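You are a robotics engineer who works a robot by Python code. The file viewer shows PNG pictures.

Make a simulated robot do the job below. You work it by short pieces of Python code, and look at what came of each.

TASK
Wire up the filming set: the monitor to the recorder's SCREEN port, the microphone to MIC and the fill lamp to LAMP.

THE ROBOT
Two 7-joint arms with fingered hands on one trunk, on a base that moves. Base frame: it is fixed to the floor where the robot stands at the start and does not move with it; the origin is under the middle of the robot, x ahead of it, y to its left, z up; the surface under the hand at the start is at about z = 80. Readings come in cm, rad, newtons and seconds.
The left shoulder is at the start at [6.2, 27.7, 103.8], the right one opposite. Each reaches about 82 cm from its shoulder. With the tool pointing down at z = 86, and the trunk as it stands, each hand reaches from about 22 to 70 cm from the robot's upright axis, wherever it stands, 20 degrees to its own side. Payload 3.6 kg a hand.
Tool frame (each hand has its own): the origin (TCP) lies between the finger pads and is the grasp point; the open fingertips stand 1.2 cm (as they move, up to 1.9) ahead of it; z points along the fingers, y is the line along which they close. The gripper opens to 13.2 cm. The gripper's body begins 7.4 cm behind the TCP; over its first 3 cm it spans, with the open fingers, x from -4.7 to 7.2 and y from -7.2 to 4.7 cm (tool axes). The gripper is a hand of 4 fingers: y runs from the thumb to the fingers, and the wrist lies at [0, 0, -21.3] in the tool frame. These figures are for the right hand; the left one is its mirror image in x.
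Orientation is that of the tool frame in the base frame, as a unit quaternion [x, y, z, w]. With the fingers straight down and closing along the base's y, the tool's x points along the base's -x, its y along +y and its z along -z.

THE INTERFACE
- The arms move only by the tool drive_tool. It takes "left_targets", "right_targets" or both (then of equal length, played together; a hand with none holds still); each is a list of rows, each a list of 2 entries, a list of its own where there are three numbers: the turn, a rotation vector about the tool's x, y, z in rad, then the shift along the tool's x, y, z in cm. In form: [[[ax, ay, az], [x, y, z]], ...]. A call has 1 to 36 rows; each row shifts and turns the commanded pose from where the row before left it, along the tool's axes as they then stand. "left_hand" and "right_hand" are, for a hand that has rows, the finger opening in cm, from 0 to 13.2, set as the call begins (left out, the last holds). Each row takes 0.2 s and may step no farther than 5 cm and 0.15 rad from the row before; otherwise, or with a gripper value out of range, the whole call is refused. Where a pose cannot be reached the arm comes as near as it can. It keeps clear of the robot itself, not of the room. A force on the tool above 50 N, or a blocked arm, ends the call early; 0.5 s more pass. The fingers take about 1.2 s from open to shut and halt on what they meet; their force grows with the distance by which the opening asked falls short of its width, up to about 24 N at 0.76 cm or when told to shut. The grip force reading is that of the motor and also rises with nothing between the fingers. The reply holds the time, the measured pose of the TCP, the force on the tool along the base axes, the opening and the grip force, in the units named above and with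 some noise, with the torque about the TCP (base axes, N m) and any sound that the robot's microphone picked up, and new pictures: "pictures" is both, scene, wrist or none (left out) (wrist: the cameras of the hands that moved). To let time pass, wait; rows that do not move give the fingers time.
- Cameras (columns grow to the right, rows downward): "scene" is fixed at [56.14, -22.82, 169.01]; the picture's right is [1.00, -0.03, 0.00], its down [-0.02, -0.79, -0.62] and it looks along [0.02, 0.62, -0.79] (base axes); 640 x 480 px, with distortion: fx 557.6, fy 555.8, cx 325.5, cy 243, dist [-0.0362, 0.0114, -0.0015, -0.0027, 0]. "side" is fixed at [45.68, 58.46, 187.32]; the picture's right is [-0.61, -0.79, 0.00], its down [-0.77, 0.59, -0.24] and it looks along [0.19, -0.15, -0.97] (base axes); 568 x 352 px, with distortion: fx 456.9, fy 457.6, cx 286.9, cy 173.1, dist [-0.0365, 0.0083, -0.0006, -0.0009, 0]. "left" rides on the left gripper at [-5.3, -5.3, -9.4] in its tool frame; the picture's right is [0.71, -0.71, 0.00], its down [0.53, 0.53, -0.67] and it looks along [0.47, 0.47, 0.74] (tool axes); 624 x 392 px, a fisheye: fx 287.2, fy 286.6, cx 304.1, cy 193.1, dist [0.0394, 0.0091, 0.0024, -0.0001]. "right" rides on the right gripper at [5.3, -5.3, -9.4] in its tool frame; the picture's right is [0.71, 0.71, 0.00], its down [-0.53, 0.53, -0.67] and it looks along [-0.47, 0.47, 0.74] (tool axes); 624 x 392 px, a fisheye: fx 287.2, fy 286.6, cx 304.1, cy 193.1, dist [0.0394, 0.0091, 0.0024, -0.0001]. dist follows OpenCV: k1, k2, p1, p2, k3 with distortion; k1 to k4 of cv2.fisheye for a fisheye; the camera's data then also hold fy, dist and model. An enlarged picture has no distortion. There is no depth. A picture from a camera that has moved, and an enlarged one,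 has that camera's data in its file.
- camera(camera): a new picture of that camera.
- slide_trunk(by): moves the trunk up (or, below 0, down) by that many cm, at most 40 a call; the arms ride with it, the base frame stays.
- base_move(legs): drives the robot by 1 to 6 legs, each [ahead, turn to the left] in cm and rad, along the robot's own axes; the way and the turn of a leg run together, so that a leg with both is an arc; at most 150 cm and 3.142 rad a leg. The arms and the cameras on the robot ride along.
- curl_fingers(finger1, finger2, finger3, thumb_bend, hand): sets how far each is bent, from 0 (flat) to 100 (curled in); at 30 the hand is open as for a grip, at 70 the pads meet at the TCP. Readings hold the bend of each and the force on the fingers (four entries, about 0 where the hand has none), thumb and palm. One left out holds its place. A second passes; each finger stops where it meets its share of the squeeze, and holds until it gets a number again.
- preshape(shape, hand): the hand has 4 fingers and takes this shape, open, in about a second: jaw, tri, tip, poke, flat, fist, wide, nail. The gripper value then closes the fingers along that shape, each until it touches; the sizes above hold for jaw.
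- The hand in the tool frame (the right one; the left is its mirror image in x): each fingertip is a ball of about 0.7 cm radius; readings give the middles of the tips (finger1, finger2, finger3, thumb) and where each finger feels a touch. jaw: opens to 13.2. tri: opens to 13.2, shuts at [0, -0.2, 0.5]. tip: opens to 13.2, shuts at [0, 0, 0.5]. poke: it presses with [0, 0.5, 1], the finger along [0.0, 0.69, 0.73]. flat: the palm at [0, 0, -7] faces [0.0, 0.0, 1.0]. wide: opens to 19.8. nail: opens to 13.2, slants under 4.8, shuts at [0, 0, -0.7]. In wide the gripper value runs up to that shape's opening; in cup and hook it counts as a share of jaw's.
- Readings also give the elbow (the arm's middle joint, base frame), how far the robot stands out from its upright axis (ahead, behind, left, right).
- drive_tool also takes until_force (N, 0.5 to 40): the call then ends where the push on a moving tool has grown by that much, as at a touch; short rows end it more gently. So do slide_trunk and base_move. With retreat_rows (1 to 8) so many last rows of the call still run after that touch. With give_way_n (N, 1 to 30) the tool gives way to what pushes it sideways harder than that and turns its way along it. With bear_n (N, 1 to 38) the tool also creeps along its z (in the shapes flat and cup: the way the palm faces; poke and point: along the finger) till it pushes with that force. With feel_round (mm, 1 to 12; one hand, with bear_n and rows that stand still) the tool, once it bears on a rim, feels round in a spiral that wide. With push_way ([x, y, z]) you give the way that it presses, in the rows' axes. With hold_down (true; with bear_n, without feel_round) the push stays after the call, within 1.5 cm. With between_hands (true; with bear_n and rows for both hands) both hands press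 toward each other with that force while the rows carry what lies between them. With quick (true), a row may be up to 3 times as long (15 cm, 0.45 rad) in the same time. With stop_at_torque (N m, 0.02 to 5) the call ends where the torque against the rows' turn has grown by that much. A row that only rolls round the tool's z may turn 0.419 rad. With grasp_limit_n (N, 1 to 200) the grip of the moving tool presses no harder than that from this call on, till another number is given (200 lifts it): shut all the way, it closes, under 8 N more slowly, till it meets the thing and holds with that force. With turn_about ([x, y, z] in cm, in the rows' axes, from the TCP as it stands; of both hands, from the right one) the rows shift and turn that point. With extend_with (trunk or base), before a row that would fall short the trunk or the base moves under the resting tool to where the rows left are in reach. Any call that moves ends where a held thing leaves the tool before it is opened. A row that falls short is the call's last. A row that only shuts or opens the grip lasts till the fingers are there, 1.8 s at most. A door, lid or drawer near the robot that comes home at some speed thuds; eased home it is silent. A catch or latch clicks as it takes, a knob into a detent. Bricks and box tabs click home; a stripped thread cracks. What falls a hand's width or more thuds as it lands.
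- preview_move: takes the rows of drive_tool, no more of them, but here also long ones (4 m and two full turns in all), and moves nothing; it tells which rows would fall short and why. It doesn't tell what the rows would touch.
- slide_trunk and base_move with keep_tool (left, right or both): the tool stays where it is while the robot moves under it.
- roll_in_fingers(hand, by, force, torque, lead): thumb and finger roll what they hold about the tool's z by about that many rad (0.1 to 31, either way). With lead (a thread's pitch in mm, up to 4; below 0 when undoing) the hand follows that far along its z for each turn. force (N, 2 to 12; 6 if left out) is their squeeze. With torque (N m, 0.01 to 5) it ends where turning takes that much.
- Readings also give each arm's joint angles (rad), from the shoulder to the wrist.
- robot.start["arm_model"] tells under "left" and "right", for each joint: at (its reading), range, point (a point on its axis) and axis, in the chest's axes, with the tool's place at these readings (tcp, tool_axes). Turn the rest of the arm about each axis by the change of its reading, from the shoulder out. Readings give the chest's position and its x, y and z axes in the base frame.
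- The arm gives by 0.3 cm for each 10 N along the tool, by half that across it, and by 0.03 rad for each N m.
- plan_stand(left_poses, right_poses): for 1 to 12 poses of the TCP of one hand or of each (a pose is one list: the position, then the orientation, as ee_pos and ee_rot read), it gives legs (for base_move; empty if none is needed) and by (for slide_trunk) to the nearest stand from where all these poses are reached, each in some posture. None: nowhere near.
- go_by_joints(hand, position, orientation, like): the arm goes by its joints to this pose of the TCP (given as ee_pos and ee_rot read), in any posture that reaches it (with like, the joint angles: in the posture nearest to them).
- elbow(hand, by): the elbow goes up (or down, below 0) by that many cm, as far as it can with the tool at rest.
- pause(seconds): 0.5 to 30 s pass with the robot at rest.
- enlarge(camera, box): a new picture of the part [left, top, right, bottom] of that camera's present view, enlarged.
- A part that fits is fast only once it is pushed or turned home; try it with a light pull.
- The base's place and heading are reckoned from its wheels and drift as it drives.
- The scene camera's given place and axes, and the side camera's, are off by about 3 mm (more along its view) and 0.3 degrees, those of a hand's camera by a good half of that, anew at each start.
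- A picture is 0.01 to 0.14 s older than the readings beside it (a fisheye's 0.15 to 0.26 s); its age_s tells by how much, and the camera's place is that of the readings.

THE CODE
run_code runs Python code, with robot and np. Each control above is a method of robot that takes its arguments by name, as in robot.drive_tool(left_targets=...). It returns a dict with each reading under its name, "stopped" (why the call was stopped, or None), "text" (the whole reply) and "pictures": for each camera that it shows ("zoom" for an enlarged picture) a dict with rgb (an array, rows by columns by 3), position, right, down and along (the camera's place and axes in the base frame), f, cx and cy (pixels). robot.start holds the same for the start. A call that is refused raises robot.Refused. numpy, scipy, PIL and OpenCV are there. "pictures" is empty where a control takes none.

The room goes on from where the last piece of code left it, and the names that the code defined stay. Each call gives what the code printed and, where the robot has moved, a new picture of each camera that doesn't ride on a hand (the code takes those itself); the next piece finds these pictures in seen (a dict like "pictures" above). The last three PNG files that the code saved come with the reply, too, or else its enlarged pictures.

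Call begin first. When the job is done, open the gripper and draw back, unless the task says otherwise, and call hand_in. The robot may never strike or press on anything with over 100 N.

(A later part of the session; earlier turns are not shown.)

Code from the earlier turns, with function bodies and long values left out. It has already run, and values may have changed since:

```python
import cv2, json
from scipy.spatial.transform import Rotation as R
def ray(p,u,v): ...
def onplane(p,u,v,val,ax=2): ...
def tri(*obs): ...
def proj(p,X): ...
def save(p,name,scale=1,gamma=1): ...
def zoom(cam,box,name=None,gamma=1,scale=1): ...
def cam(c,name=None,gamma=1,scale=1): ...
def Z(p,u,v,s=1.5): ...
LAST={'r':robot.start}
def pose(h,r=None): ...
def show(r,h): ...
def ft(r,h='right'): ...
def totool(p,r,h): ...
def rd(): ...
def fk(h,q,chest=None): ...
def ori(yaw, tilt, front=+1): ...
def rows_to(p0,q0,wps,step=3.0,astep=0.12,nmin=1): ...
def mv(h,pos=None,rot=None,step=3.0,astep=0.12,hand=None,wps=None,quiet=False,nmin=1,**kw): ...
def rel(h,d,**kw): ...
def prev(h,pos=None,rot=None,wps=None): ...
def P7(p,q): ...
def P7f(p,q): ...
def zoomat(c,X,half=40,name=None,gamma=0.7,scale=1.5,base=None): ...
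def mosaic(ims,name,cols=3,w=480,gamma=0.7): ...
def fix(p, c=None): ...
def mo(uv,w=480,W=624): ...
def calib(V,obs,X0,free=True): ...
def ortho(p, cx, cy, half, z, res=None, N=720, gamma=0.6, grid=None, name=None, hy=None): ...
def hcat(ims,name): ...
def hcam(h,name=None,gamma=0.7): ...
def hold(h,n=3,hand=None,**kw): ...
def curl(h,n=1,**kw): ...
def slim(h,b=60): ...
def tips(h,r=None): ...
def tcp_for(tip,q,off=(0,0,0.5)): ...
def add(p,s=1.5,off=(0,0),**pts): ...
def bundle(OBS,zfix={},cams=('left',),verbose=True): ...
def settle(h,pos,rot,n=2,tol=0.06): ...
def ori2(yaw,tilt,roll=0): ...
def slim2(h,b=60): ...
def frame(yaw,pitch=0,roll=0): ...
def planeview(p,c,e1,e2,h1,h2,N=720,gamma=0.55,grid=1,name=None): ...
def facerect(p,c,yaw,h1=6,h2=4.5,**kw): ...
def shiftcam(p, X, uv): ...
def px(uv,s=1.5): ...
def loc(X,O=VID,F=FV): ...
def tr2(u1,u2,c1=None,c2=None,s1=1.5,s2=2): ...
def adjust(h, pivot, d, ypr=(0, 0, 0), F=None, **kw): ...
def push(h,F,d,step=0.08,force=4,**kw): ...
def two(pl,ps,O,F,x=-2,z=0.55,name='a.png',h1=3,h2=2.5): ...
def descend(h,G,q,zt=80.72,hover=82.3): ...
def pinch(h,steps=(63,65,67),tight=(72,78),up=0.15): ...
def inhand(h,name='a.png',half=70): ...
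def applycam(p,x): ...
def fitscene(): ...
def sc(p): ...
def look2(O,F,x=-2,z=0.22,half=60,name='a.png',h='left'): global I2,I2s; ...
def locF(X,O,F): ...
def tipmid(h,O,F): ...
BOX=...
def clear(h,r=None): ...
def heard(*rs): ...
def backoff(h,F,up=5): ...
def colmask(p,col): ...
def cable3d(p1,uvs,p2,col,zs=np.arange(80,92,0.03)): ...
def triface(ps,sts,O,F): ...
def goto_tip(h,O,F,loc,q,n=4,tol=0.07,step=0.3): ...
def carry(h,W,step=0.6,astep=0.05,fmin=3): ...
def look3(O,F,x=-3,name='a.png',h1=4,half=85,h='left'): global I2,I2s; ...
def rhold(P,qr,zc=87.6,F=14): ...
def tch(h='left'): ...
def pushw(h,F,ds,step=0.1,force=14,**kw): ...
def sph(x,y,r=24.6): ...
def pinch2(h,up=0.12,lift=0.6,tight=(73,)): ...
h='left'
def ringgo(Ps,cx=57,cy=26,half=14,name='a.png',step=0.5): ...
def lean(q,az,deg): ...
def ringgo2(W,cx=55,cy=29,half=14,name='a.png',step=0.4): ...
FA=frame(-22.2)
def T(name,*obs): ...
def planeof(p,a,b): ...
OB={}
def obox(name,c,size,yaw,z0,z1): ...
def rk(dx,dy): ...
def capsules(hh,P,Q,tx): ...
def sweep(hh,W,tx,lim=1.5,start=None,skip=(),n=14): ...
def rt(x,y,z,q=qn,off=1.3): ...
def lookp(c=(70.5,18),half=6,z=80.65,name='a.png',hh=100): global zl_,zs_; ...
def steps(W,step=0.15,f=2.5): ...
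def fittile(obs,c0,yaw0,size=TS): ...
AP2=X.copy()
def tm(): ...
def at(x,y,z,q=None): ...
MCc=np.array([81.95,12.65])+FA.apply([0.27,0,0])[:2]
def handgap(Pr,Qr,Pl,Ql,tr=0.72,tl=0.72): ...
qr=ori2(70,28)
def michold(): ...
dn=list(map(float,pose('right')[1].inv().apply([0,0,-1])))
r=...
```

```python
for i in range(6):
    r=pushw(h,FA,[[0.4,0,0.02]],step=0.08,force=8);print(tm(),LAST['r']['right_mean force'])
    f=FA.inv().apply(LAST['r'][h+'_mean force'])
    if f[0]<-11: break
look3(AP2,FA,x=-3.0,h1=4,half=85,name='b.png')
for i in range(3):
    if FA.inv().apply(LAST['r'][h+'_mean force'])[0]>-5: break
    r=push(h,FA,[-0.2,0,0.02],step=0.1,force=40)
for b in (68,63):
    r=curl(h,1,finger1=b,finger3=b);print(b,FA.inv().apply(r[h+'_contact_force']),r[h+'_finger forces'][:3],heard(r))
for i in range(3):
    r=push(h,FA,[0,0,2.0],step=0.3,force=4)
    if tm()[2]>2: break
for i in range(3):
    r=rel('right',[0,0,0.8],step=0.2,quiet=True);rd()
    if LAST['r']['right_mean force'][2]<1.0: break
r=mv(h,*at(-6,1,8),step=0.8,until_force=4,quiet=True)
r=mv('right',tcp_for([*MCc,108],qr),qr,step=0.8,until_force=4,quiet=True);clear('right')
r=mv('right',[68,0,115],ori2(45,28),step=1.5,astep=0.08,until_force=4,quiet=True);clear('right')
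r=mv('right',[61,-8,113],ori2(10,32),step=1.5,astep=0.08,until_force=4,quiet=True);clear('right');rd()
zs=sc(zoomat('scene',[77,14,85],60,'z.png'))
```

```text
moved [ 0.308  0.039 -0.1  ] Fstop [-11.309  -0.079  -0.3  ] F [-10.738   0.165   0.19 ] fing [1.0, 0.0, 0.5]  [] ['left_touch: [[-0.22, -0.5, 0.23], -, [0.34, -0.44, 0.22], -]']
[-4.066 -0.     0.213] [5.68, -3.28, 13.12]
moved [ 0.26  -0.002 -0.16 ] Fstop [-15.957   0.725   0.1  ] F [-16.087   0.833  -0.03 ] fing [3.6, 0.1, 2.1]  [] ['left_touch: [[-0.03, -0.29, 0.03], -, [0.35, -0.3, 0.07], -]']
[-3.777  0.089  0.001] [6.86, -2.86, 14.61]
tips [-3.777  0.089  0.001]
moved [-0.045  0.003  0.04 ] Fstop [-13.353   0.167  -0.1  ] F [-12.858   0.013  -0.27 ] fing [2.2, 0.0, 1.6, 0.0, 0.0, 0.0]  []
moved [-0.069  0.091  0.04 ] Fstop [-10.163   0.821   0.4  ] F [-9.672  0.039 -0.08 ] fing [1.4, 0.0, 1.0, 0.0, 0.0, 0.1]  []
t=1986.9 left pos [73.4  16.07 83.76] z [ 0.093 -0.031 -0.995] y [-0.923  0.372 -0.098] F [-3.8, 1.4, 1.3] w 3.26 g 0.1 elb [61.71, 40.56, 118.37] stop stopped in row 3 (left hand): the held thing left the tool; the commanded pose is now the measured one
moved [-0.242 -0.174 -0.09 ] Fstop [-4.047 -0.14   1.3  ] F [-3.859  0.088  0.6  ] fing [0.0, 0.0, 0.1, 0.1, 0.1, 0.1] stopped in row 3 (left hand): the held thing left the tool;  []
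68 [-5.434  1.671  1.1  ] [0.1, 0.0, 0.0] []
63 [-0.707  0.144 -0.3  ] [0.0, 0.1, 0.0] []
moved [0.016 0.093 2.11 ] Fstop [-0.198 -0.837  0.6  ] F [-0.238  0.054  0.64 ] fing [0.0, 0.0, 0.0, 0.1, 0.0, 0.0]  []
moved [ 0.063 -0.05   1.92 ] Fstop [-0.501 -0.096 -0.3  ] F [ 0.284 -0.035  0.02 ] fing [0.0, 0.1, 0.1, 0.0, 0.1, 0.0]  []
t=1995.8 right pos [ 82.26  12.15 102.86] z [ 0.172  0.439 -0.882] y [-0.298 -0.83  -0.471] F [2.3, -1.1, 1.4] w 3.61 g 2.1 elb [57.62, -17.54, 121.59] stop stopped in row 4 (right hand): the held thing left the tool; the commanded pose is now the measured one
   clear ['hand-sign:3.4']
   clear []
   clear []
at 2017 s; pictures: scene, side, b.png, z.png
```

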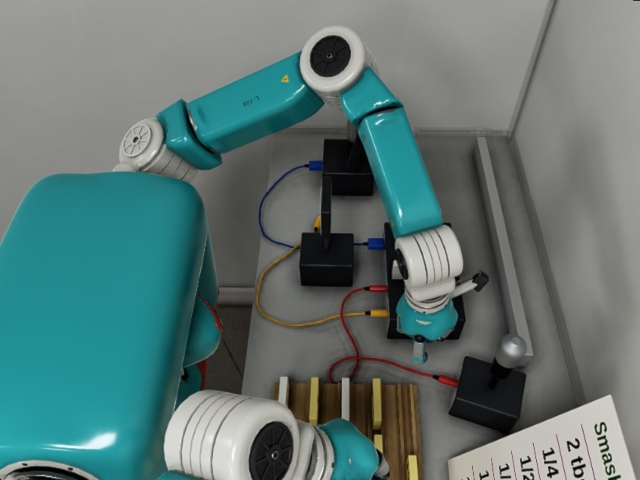

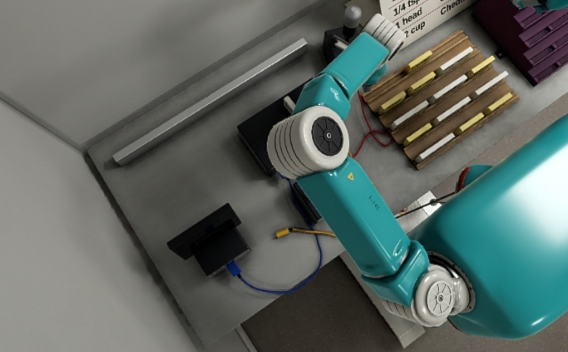

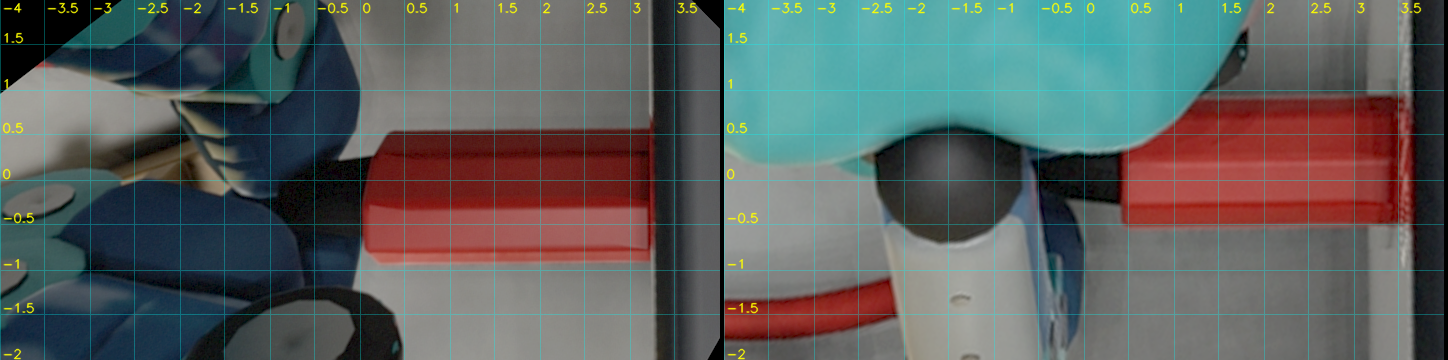

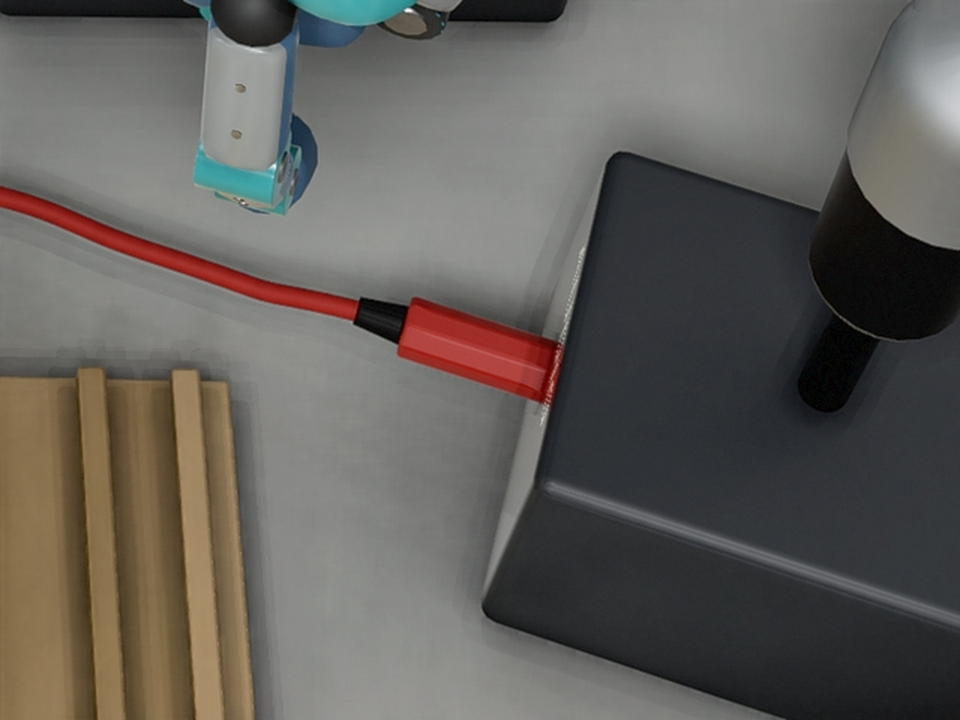

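```python
qk=ori2(0.5,0);TP=[73.8,33.6]
qd=ori2(86.5,0);GP=rk(0,-0.75-5.0)
print(GP)
obox('aplug',AP2[:2]+FA.apply([-1.6,0,0])[:2],(4.0,1.3),-22.2,83,84.4)
Wk=[(tcp_for([72,22,97],ori2(-10,3)),ori2(-10,3)),(tcp_for([*TP,96],qk),qk),(tcp_for([*TP,92.6],qk),qk)]
sweep(h,Wk,1.85,lim=2.5)
Wd=[(tcp_for([*TP,93],qk),qk),(tcp_for([71.5,24,93],ori2(40,0)),ori2(40,0)),(tcp_for([69.5,14,92],qd),qd),(tcp_for([*GP,90],qd),qd),(tcp_for([*GP,83.9],qd),qd)]
sweep(h,Wd,1.05,lim=2.5,start=Wk[-1],skip=('tile',))
prev(h,wps=Wk+Wd)
ok=steps(Wk[:2],step=0.9,f=3);clear(h)
ok=steps(Wk[2:],step=0.5,f=2.5)
settle(h,*Wk[2])
zs=sc(zoomat('scene',[74,33.6,89],55,'z.png'));zl=zoomat(h,[75,33.6,90],130,'zl.png')
```

```text
[69.409 10.091]
sweep ['w2:tipL-tile 1.25']
sweep ['w4:midL-rows 1.09', 'w4:tipL-railF 1.82', 'w4:tipR-railR 1.82', 'w4:tipL-rack 2.42', 'w4:proxR-micbase 2.49']
every row is in reach
left fingertips at the last pose, as now bent (base frame): [[67.6, 10.1, 84.1], [69.4, 10.5, 86.9], [71.2, 9.8, 84.1], [69.3, 7.6, 88.4]]
[[72.16, 23.57, 97.19], [71.63, 20.0, 97.13]] [-0.04, -0.13, 0.23] [0.0, 0.0, 0.1]  []
[[73.58, 35.36, 96.25], [73.74, 31.75, 96.2]] [0.28, -0.16, 0.0] [0.0, 0.0, 0.0]  []
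   clear []
[[73.75, 35.48, 92.75], [73.88, 31.87, 92.7]] [0.15, -0.04, 0.3] [0.1, 0.0, 0.0]  []
t=2031.7 left pos [73.72 33.57 92.89] z [ 0.004 -0.001 -1.   ] y [-1.    -0.014 -0.004] F [0.5, 0.5, 0.8] w 3.76 g 0.1 elb [56.26, 54.95, 123.69] stop None
at 2032 s; pictures: scene, side, z.png, zl.png
```

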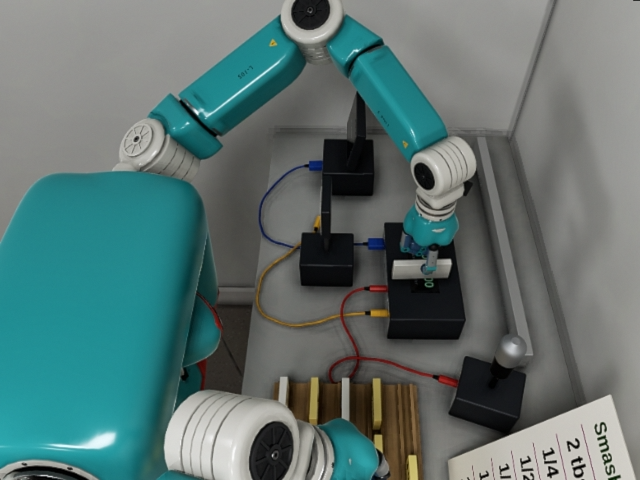

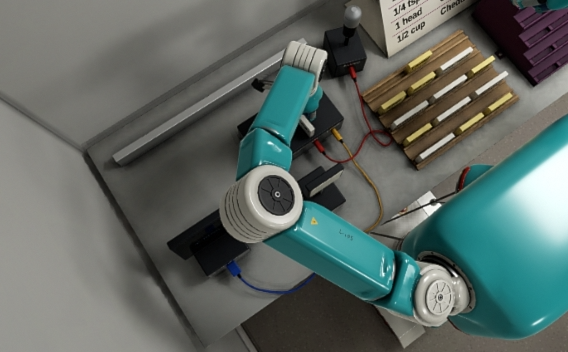

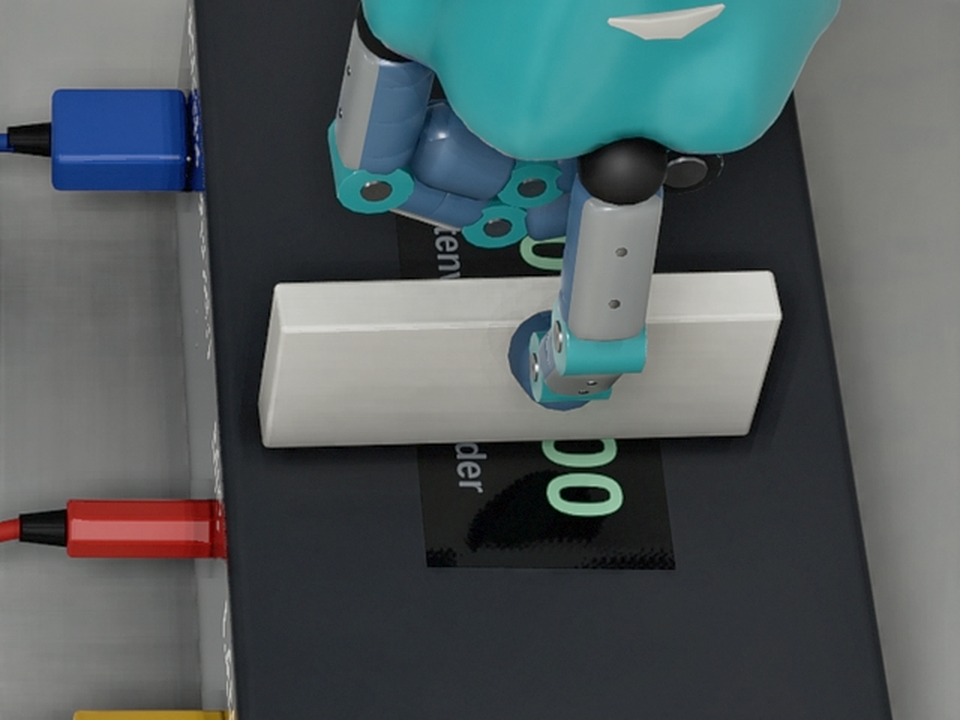

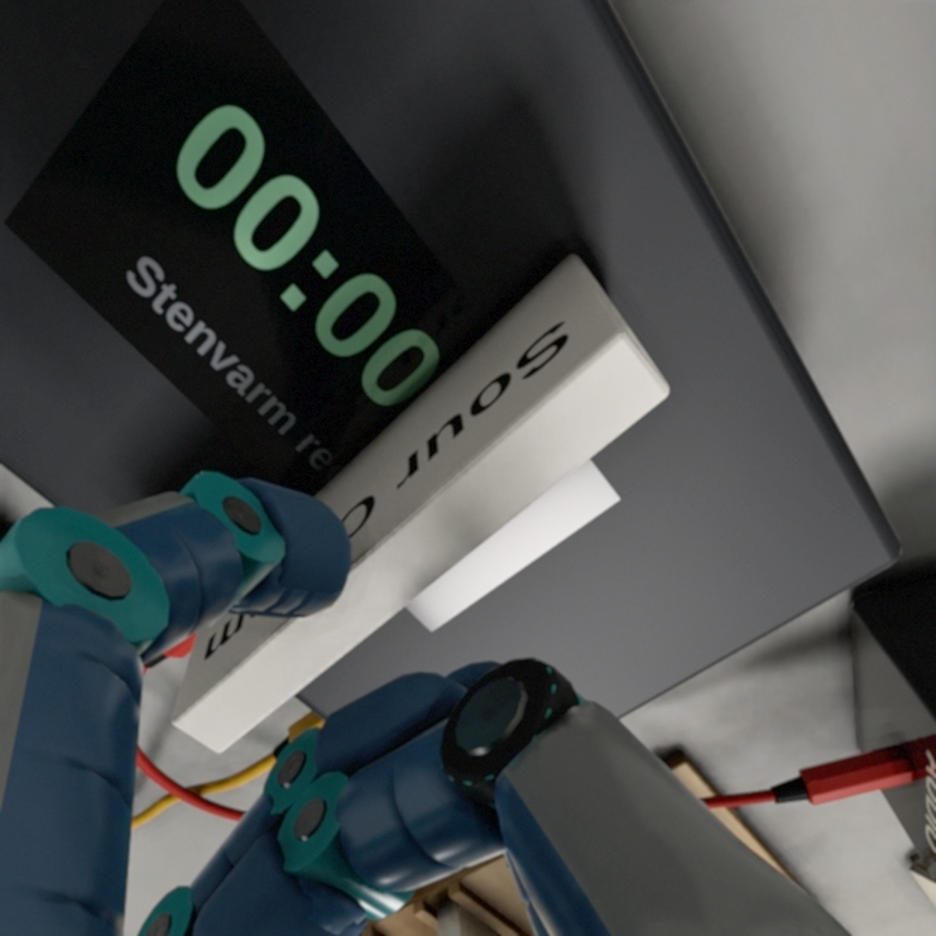

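```python
fl=fix(zl)
x=fittile([(fl,(1,1,1),(624,331)),(fl,(1,-1,1),(671,394)),(fl,(-1,1,1),(172,722)),(fl,(-1,-1,1),(220,753)),(fl,(1,1,-1),(575,251)),(zs,(-1,1,1),(273,283)),(zs,(1,1,1),(774,270)),(zs,(1,-1,1),(782,317)),(zs,(-1,-1,1),(279,333)),(zs,(-1,-1,-1),(263,448)),(zs,(1,-1,-1),(749,435))],[73.8,33.6,88.8],0)
for uv in [(624,331),(671,394),(172,722),(220,753)]: print(onplane(fl,uv[0]/1.5,uv[1]/1.5,x[2]+2.1))
qk=ori2(x[3],0);TP=[x[0],x[1]+0.03];ztop=x[2]+2.1
settle(h,tcp_for([*TP,ztop+1.2],qk),qk,n=3)
ok=steps([(tcp_for([*TP,ztop-0.85],qk),qk)],step=0.15,f=2)
hold(h,1,grasp_limit_n=12)
for b in (65,66.5,68,69.5,72):
    r=curl(h,1,finger1=b,finger3=b);print(b,r[h+'_fingertips'][0],r[h+'_fingertips'][2],r[h+'_finger forces'][:3],r[h+'_contact_force'],tch(h))
rd()
zs=sc(zoomat('scene',[74,33.6,89],55,'z.png'))
```

```text
centre [73.77 33.76 88.8 ] yaw,pitch(y),roll(x) [-0.2 -0.5  0.6] rms 0.05
[78.618 34.318 90.896]
[78.621 33.183 90.896]
[68.82  34.342 90.896]
[68.821 33.234 90.896]
t=2035.2 left pos [73.8  33.65 92.57] z [ 0.004 -0.001 -1.   ] y [-1.     0.003 -0.004] F [0.5, -0.7, 0.5] w 3.75 g 0.1 elb [56.72, 54.93, 123.7] stop None
[[73.61, 35.69, 90.2], [73.7, 32.08, 90.13]] [-0.04, 0.01, -0.21] [0.2, 0.0, 0.1]  []
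65 [-1.44, 0.02, 0.53] [1.5, -0.02, 0.47] [0.0, 0.1, 0.0] [-0.1, -0.6, -0.9] []
66.5 [-1.32, -0.05, 0.56] [1.32, 0.07, 0.49] [0.1, 0.0, 0.1] [-0.4, -0.1, 0.0] []
68 [-1.13, -0.06, 0.62] [1.18, 0.02, 0.61] [2.9, 0.0, 3.3] [-0.3, -0.2, 1.1] ['left_touch: [[-0.55, -0.01, 0.58], -, [0.62, -0.02, 0.6], -]']
69.5 [-1.2, -0.06, 0.68] [1.13, 0.01, 0.67] [3.7, 0.1, 4.1] [0.7, -0.1, 2.4] ['left_touch: [[-0.55, -0.02, 0.76], -, [0.64, 0.01, 0.68], -]']
72 [-1.11, -0.03, 0.62] [1.11, 0.02, 0.64] [4.6, 0.0, 5.0] [-0.4, 0.6, 1.2] ['left_touch: [[-0.55, 0.02, 0.49], -, [0.63, -0.07, 0.68], -]']
at 2046 s; pictures: scene, side, z.png
```

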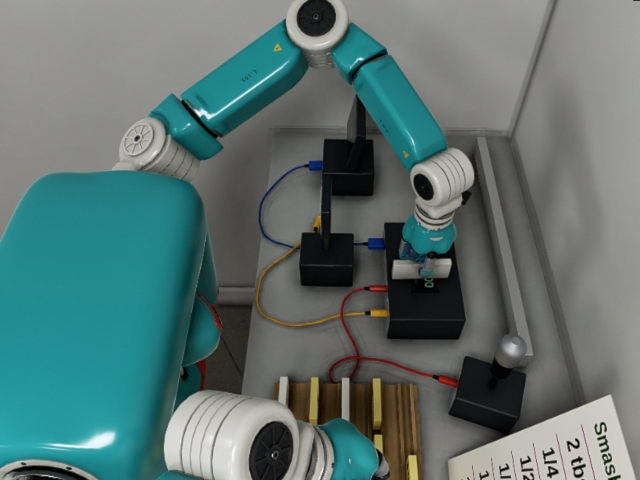

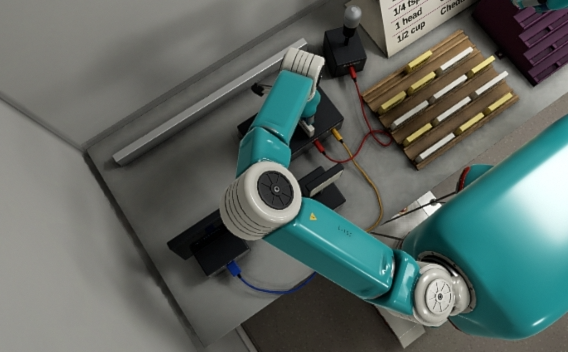

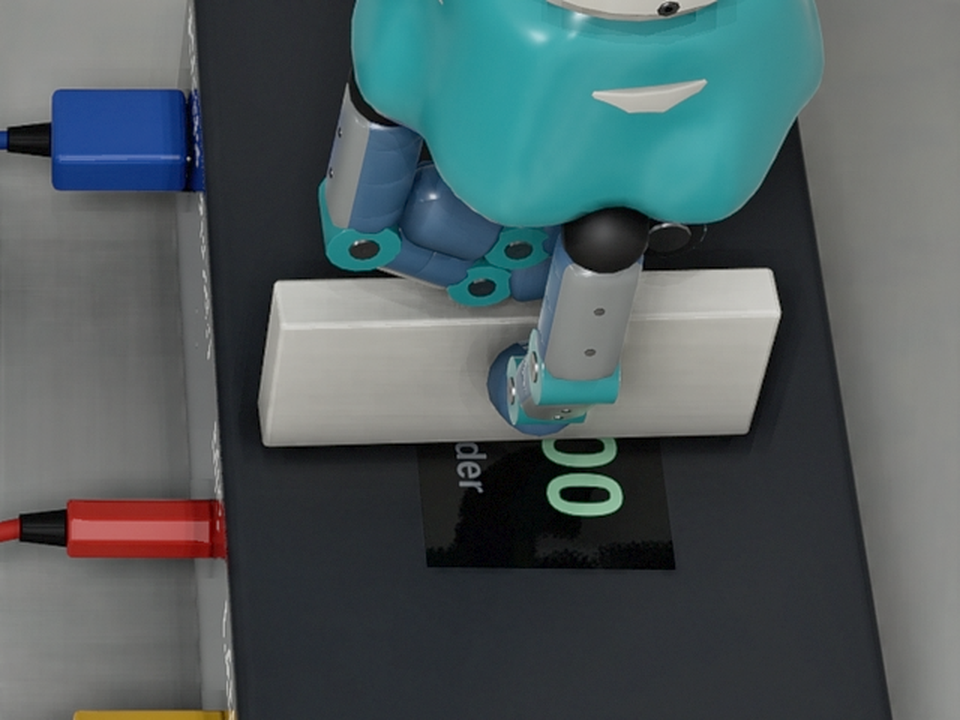

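```python
OB.pop('tile');BOX.pop('tile')
qd=ori2(86.5,0)
Wd=[(tcp_for([*TP,93],qk),qk),(tcp_for([71.5,24,93],ori2(40,0)),ori2(40,0)),(tcp_for([69.5,14,92],qd),qd),(tcp_for([*GP,90],qd),qd),(tcp_for([*GP,85.8],qd),qd)]
ok=carry(h,Wd,step=0.5,astep=0.05,fmin=2.5)
settle(h,*Wd[-1],n=3);print(tch(h),tips(h)[[0,2]])
zs=sc(zoomat('scene',[69.5,9,83],55,'z.png'));zl=zoomat(h,[69.5,11,82],130,'zl.png')
```

```text
[73.7 33.8 93.5] [4.4, 0.0, 4.4] [-1.11, -0.03, 0.62] [-0.13, 0.17, -0.67] []
   clear []
[71.5 24.1 93.3] [4.3, 0.0, 4.4] [-1.11, -0.03, 0.62] [-0.08, -0.04, -0.21] []
   clear []
[69.4 14.  92.7] [4.4, 0.0, 4.4] [-1.11, -0.03, 0.62] [0.34, 0.52, -0.77] []
   clear []
[69.4 10.  90.4] [4.5, 0.0, 4.4] [-1.11, -0.03, 0.62] [-0.26, -0.09, -0.55] []
   clear ['fore-sign:5.2', 'wrist-sign:3.6', 'hand-sign:4.5']
[69.4 10.2 86.4] [4.4, 0.0, 4.5] [-1.11, -0.03, 0.62] [-0.08, 0.03, -0.45] []
   clear ['fore-sign:5.1', 'wrist-sign:3.5', 'hand-sign:4.6']
t=2067.2 left pos [69.56 10.17 86.36] z [ 0.006  0.004 -1.   ] y [-0.064 -0.998 -0.004] F [0.0, 0.6, -0.5] w 3.64 g 4.3 elb [58.23, 32.43, 123.09] stop None
['left_touch: [[-0.61, 0.0, 0.6], -, [0.56, -0.04, 0.67], -]'] [[68.458 10.273 85.734]
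 [70.67  10.081 85.726]]
at 2067 s; pictures: scene, side, z.png, zl.png
```

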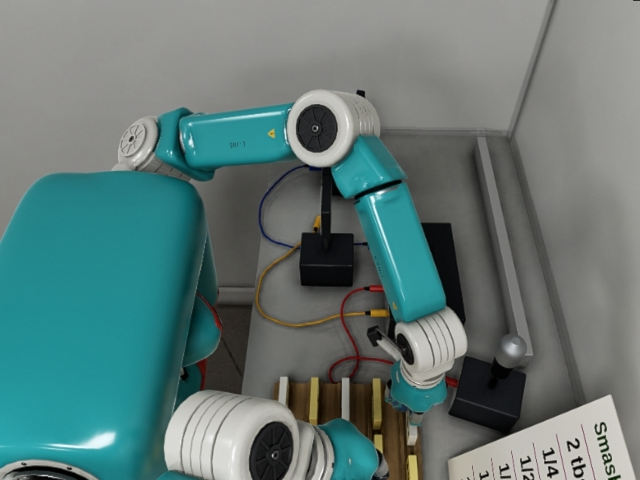

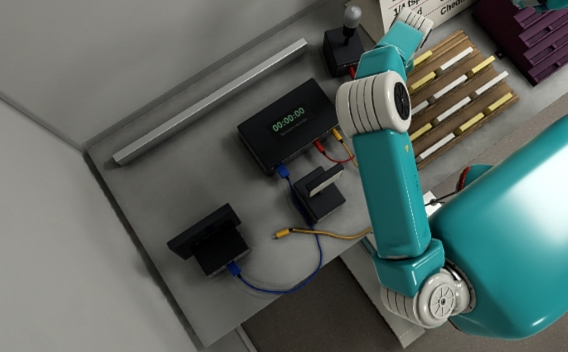

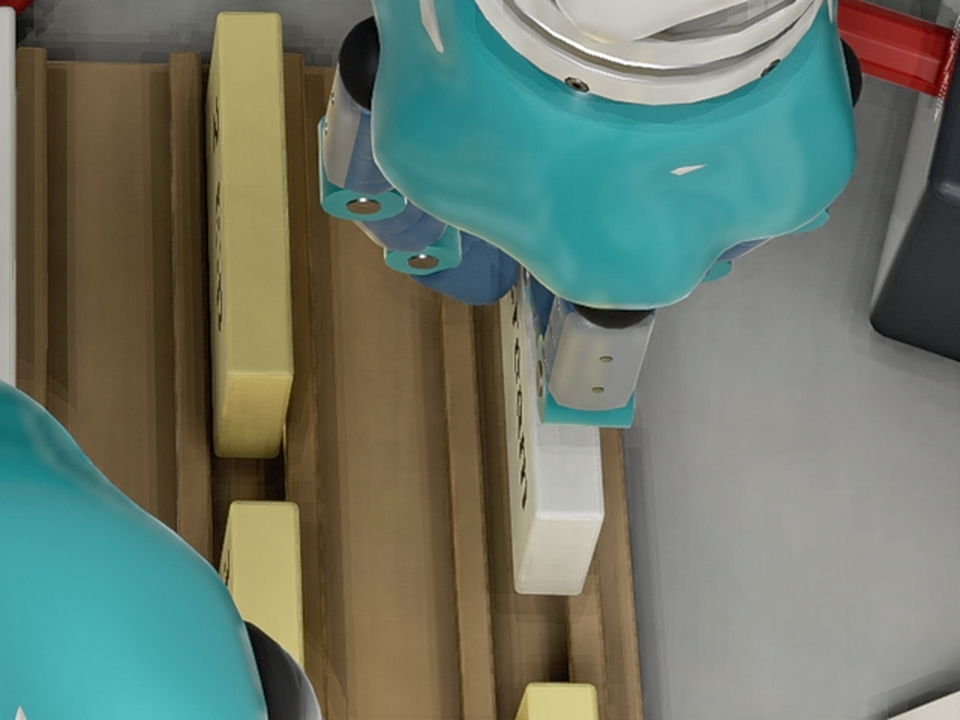

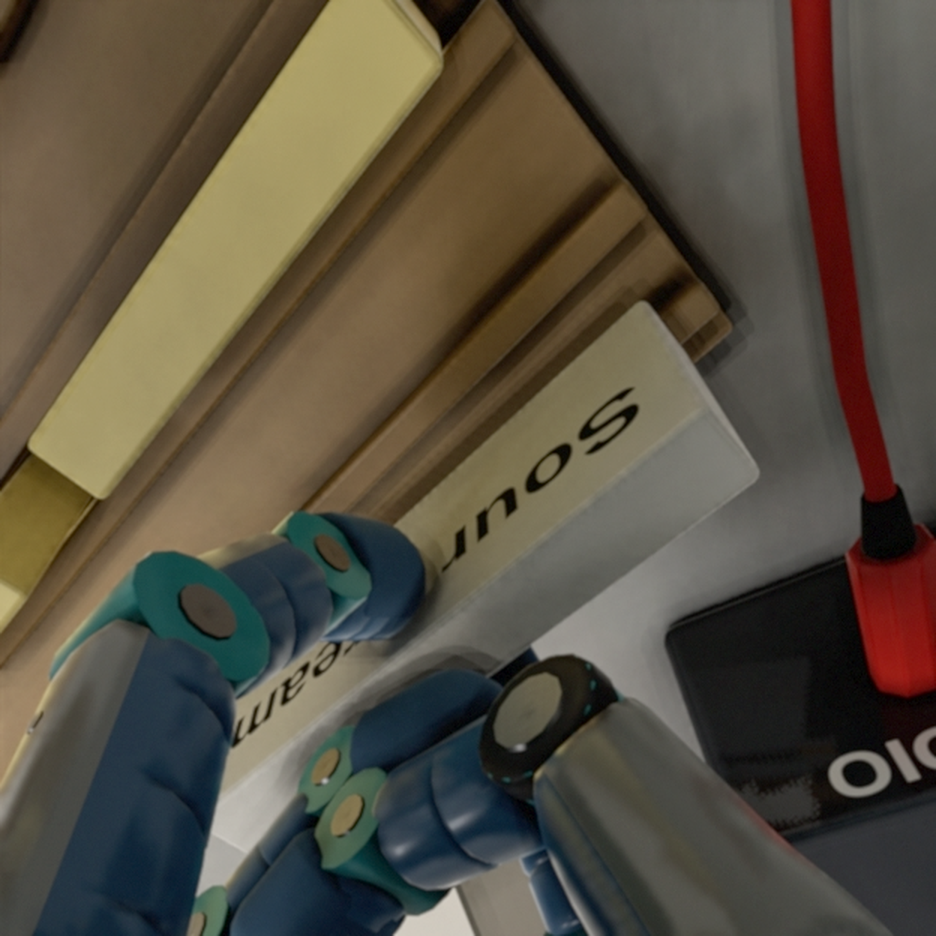

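```python
fl=fix(zl)
x=fittile([(zs,(-1,1,1),(535,517)),(zs,(-1,-1,1),(604,517)),(zs,(-1,1,-1),(515,595)),(zs,(-1,-1,-1),(582,595)),(fl,(1,1,1),(708,405)),(fl,(1,-1,1),(761,477)),(fl,(1,1,-1),(644,298))],[69.5,10.1,84.4],86.5,size=np.array([9.9,1.17,4.15]))
Qx=R.from_euler('ZYX',x[3:6],degrees=True)
foot=[x[:3]+Qx.apply(np.array(s)*np.array([9.9,1.17,4.15])/2) for s in [(-1,1,-1),(1,1,-1),(1,-1,-1),(-1,-1,-1)]];print(np.round(foot,2))
ims=[]
for p in (zs,zl):
    im=ortho(p,69.5,9.5,3.5,81.2,N=420,hy=7.5,grid=1,gamma=0.5);res=7/420
    pts=np.array([[(f[0]-66)/res,(17-f[1])/res] for f in foot]).astype(np.int32);cv2.polylines(im,[pts],True,(255,0,0),1);ims.append(im)
hcat(ims,'a.png')
```

```text
centre [69.58 10.03 84.69] yaw,pitch(y),roll(x) [85.7 -0.8 -1.8] rms 0.011
[[68.69  5.16 82.52]
 [69.43 15.03 82.67]
 [70.6  14.95 82.7 ]
 [69.86  5.07 82.56]]
at 2067 s; pictures: a.png
```

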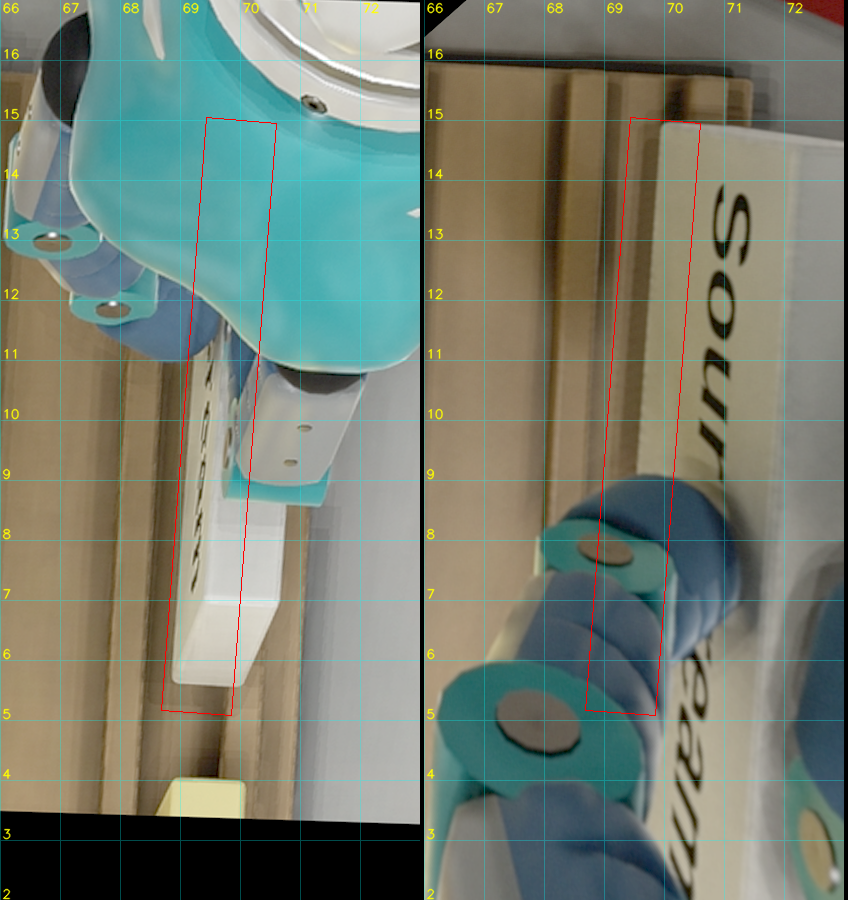

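```python
P,Q=pose(h);dR=R.from_euler('z',86.3,degrees=True)*Qx.inv()
cT=np.array([69.38,10.05,83.62])
Qn=dR*Q;Pn=cT+dR.apply(P-x[:3]);print(Pn,P)
settle(h,Pn,Qn,n=4);print(LAST['r'][h+'_mean force'],tch(h))
zs=sc(zoomat('scene',[69.5,8,83],53,'z.png'));zl=zoomat(h,[69.5,13,82],80,'zl.png')
hcat([ortho(p,69.5,9.5,3.5,81.2,N=420,hy=7.5,grid=1,gamma=0.5) for p in (zs,zl)],'a.png')
```

```text
[69.413 10.212 85.293] [69.56 10.17 86.36]
t=2071.6 left pos [69.41 10.28 85.23] z [-0.028 -0.009 -1.   ] y [-0.052 -0.999  0.011] F [-0.1, 0.1, -0.6] w 3.68 g 4.3 elb [58.76, 32.56, 121.67] stop None
[-0.01, 0.06, -0.39] ['left_touch: [[-0.59, -0.01, 0.59], -, [0.59, -0.03, 0.67], -]']
at 2072 s; pictures: scene, side, z.png, zl.png, a.png
```

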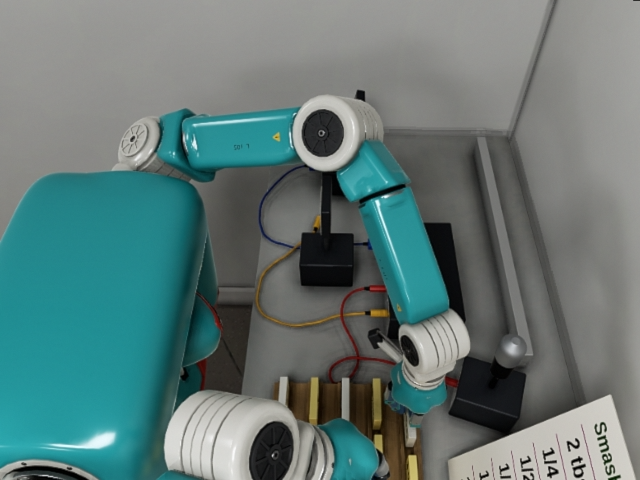

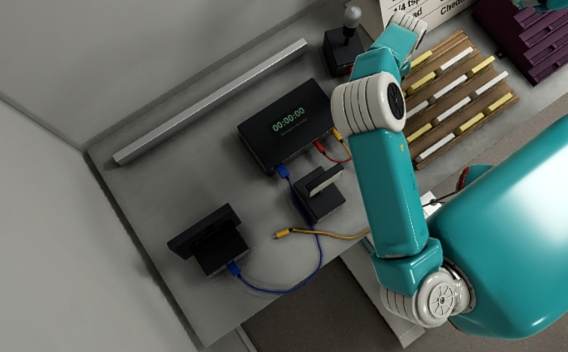

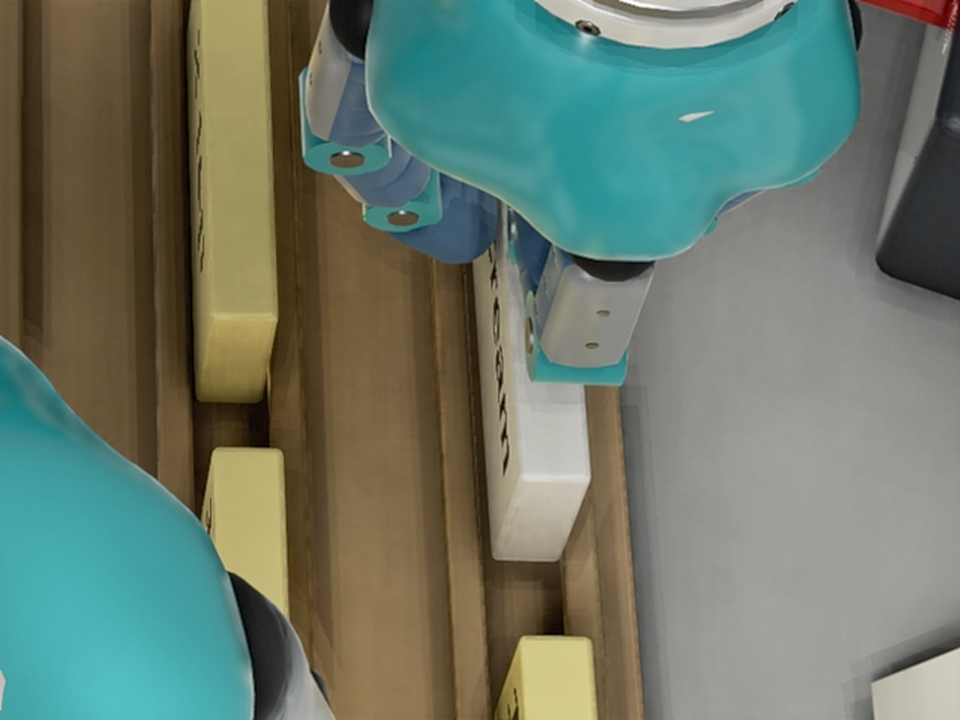

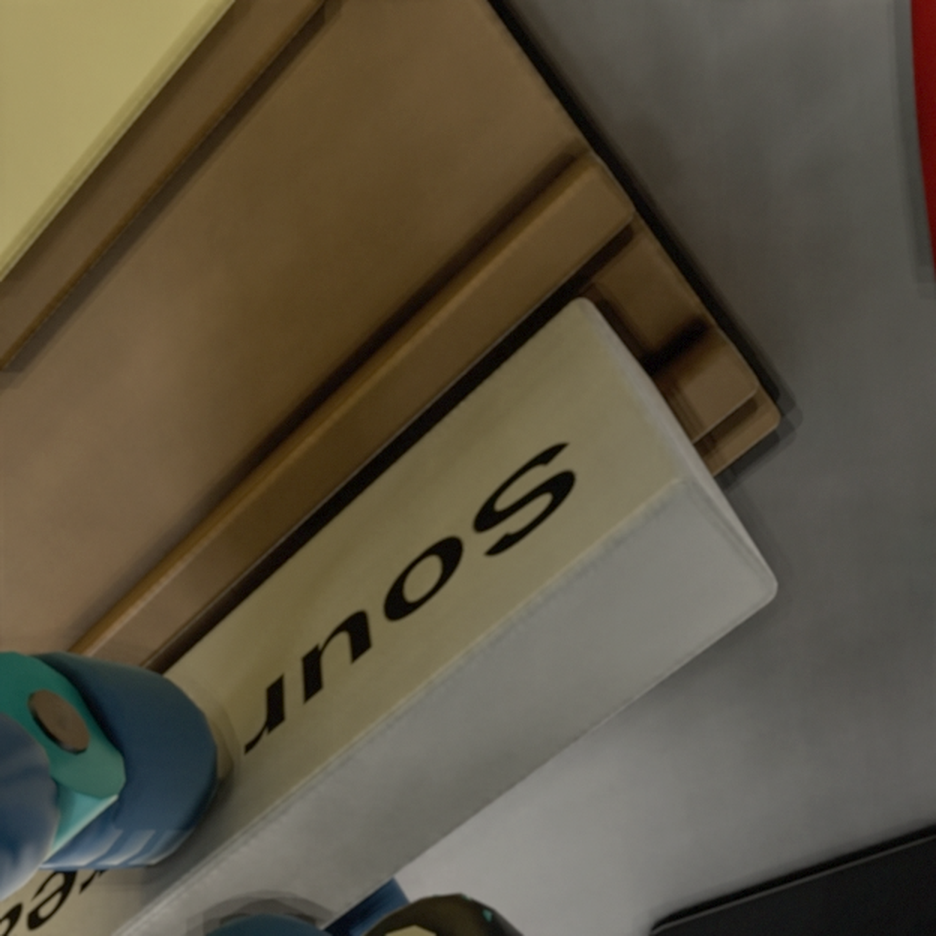

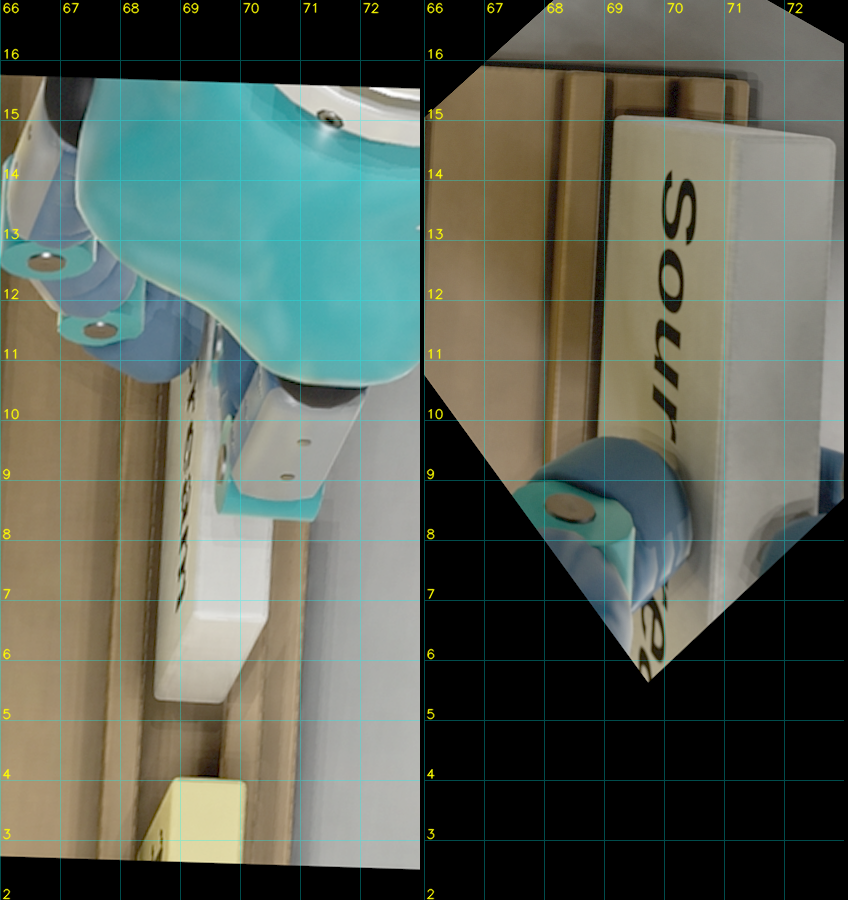

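```python
P0=pose(h)[0]
r=mv(h,Pn+np.array([0.04,0,-1.15]),Qn,step=0.05,until_force=2.2,quiet=True);rd();print(pose(h)[0]-P0,LAST['r'][h+'_mean force'],LAST['r'][h+'_finger forces'][:3],r['stopped'],heard(r,LAST['r']))
zs=sc(zoomat('scene',[69.5,8,83],53,'z.png'));zl=zoomat(h,[69.5,13,82],80,'zl.png')
```

```text
t=2075.6 left pos [69.3  10.28 84.57] z [-0.02  -0.009 -1.   ] y [-0.05  -0.999  0.01 ] F [-0.4, 0.0, 0.8] w 3.68 g 5.0 elb [59.1, 32.14, 121.62] stop stopped in row 18 (left hand): the force on the tool changed by as much as was asked; the commanded pose now lies on the row's line, as far along as the tool got
[-0.11  0.01 -0.66] [-0.54, 0.17, 1.98] [5.1, 0.1, 4.5] stopped in row 18 (left hand): the force on the tool changed by as much as was asked; the commanded pose now lies on the row's line, as far along as the tool got []
at 2076 s; pictures: scene, side, z.png, zl.png
```

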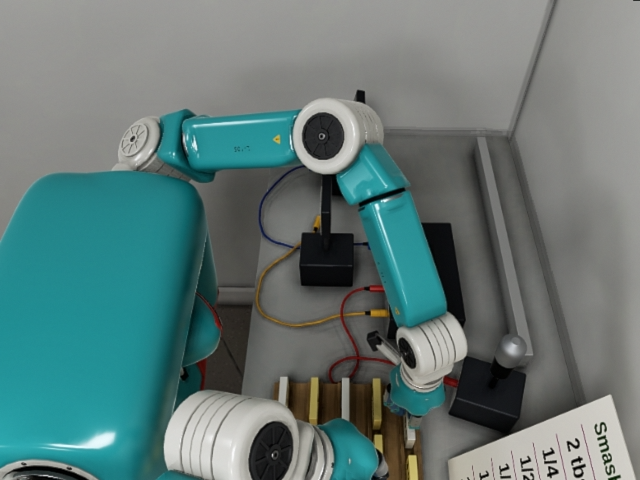

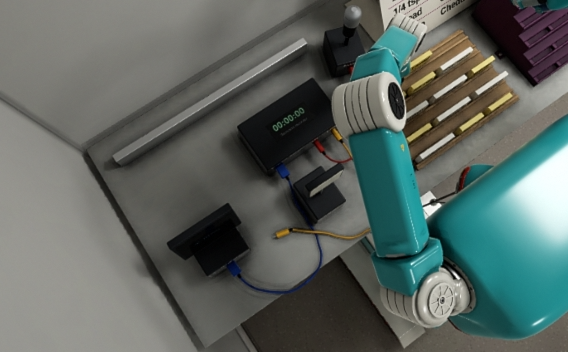

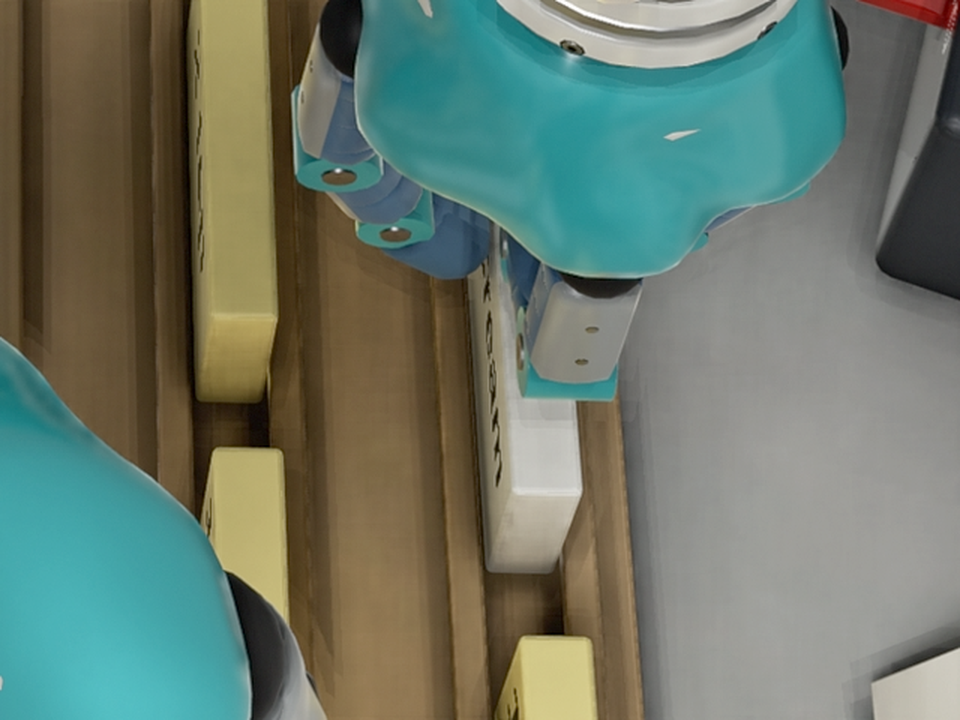

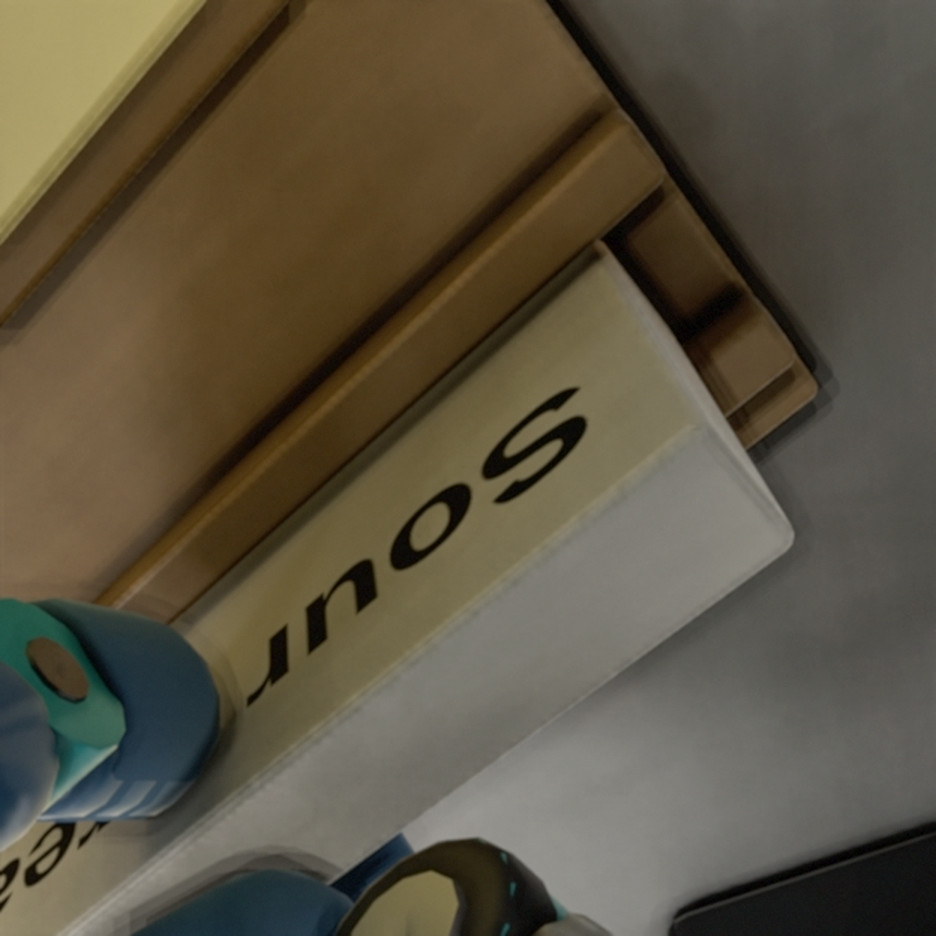

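```python
for b in (66,64):
    r=curl(h,1,finger1=b,finger3=b);print(r[h+'_finger forces'][:3],heard(r))
r=rel(h,[0,0,3],step=0.3,until_force=2.5,quiet=True);print(heard(r))
r=rel(h,[0,0,7],step=1,until_force=3,quiet=True)
r=mv(h,[60,24,102],ori2(40,0),step=1.5,astep=0.08,until_force=4,quiet=True);clear(h);rd()
zs=sc(zoomat('scene',[69.5,9,83],60,'z.png'));zd=zoomat('side',[66,6,83],70,'zd.png')
```

```text
[0.3, 0.1, 0.2] []
[0.0, 0.1, 0.1] []
[]
   clear []
at 2093 s; pictures: scene, side, z.png, zd.png
```

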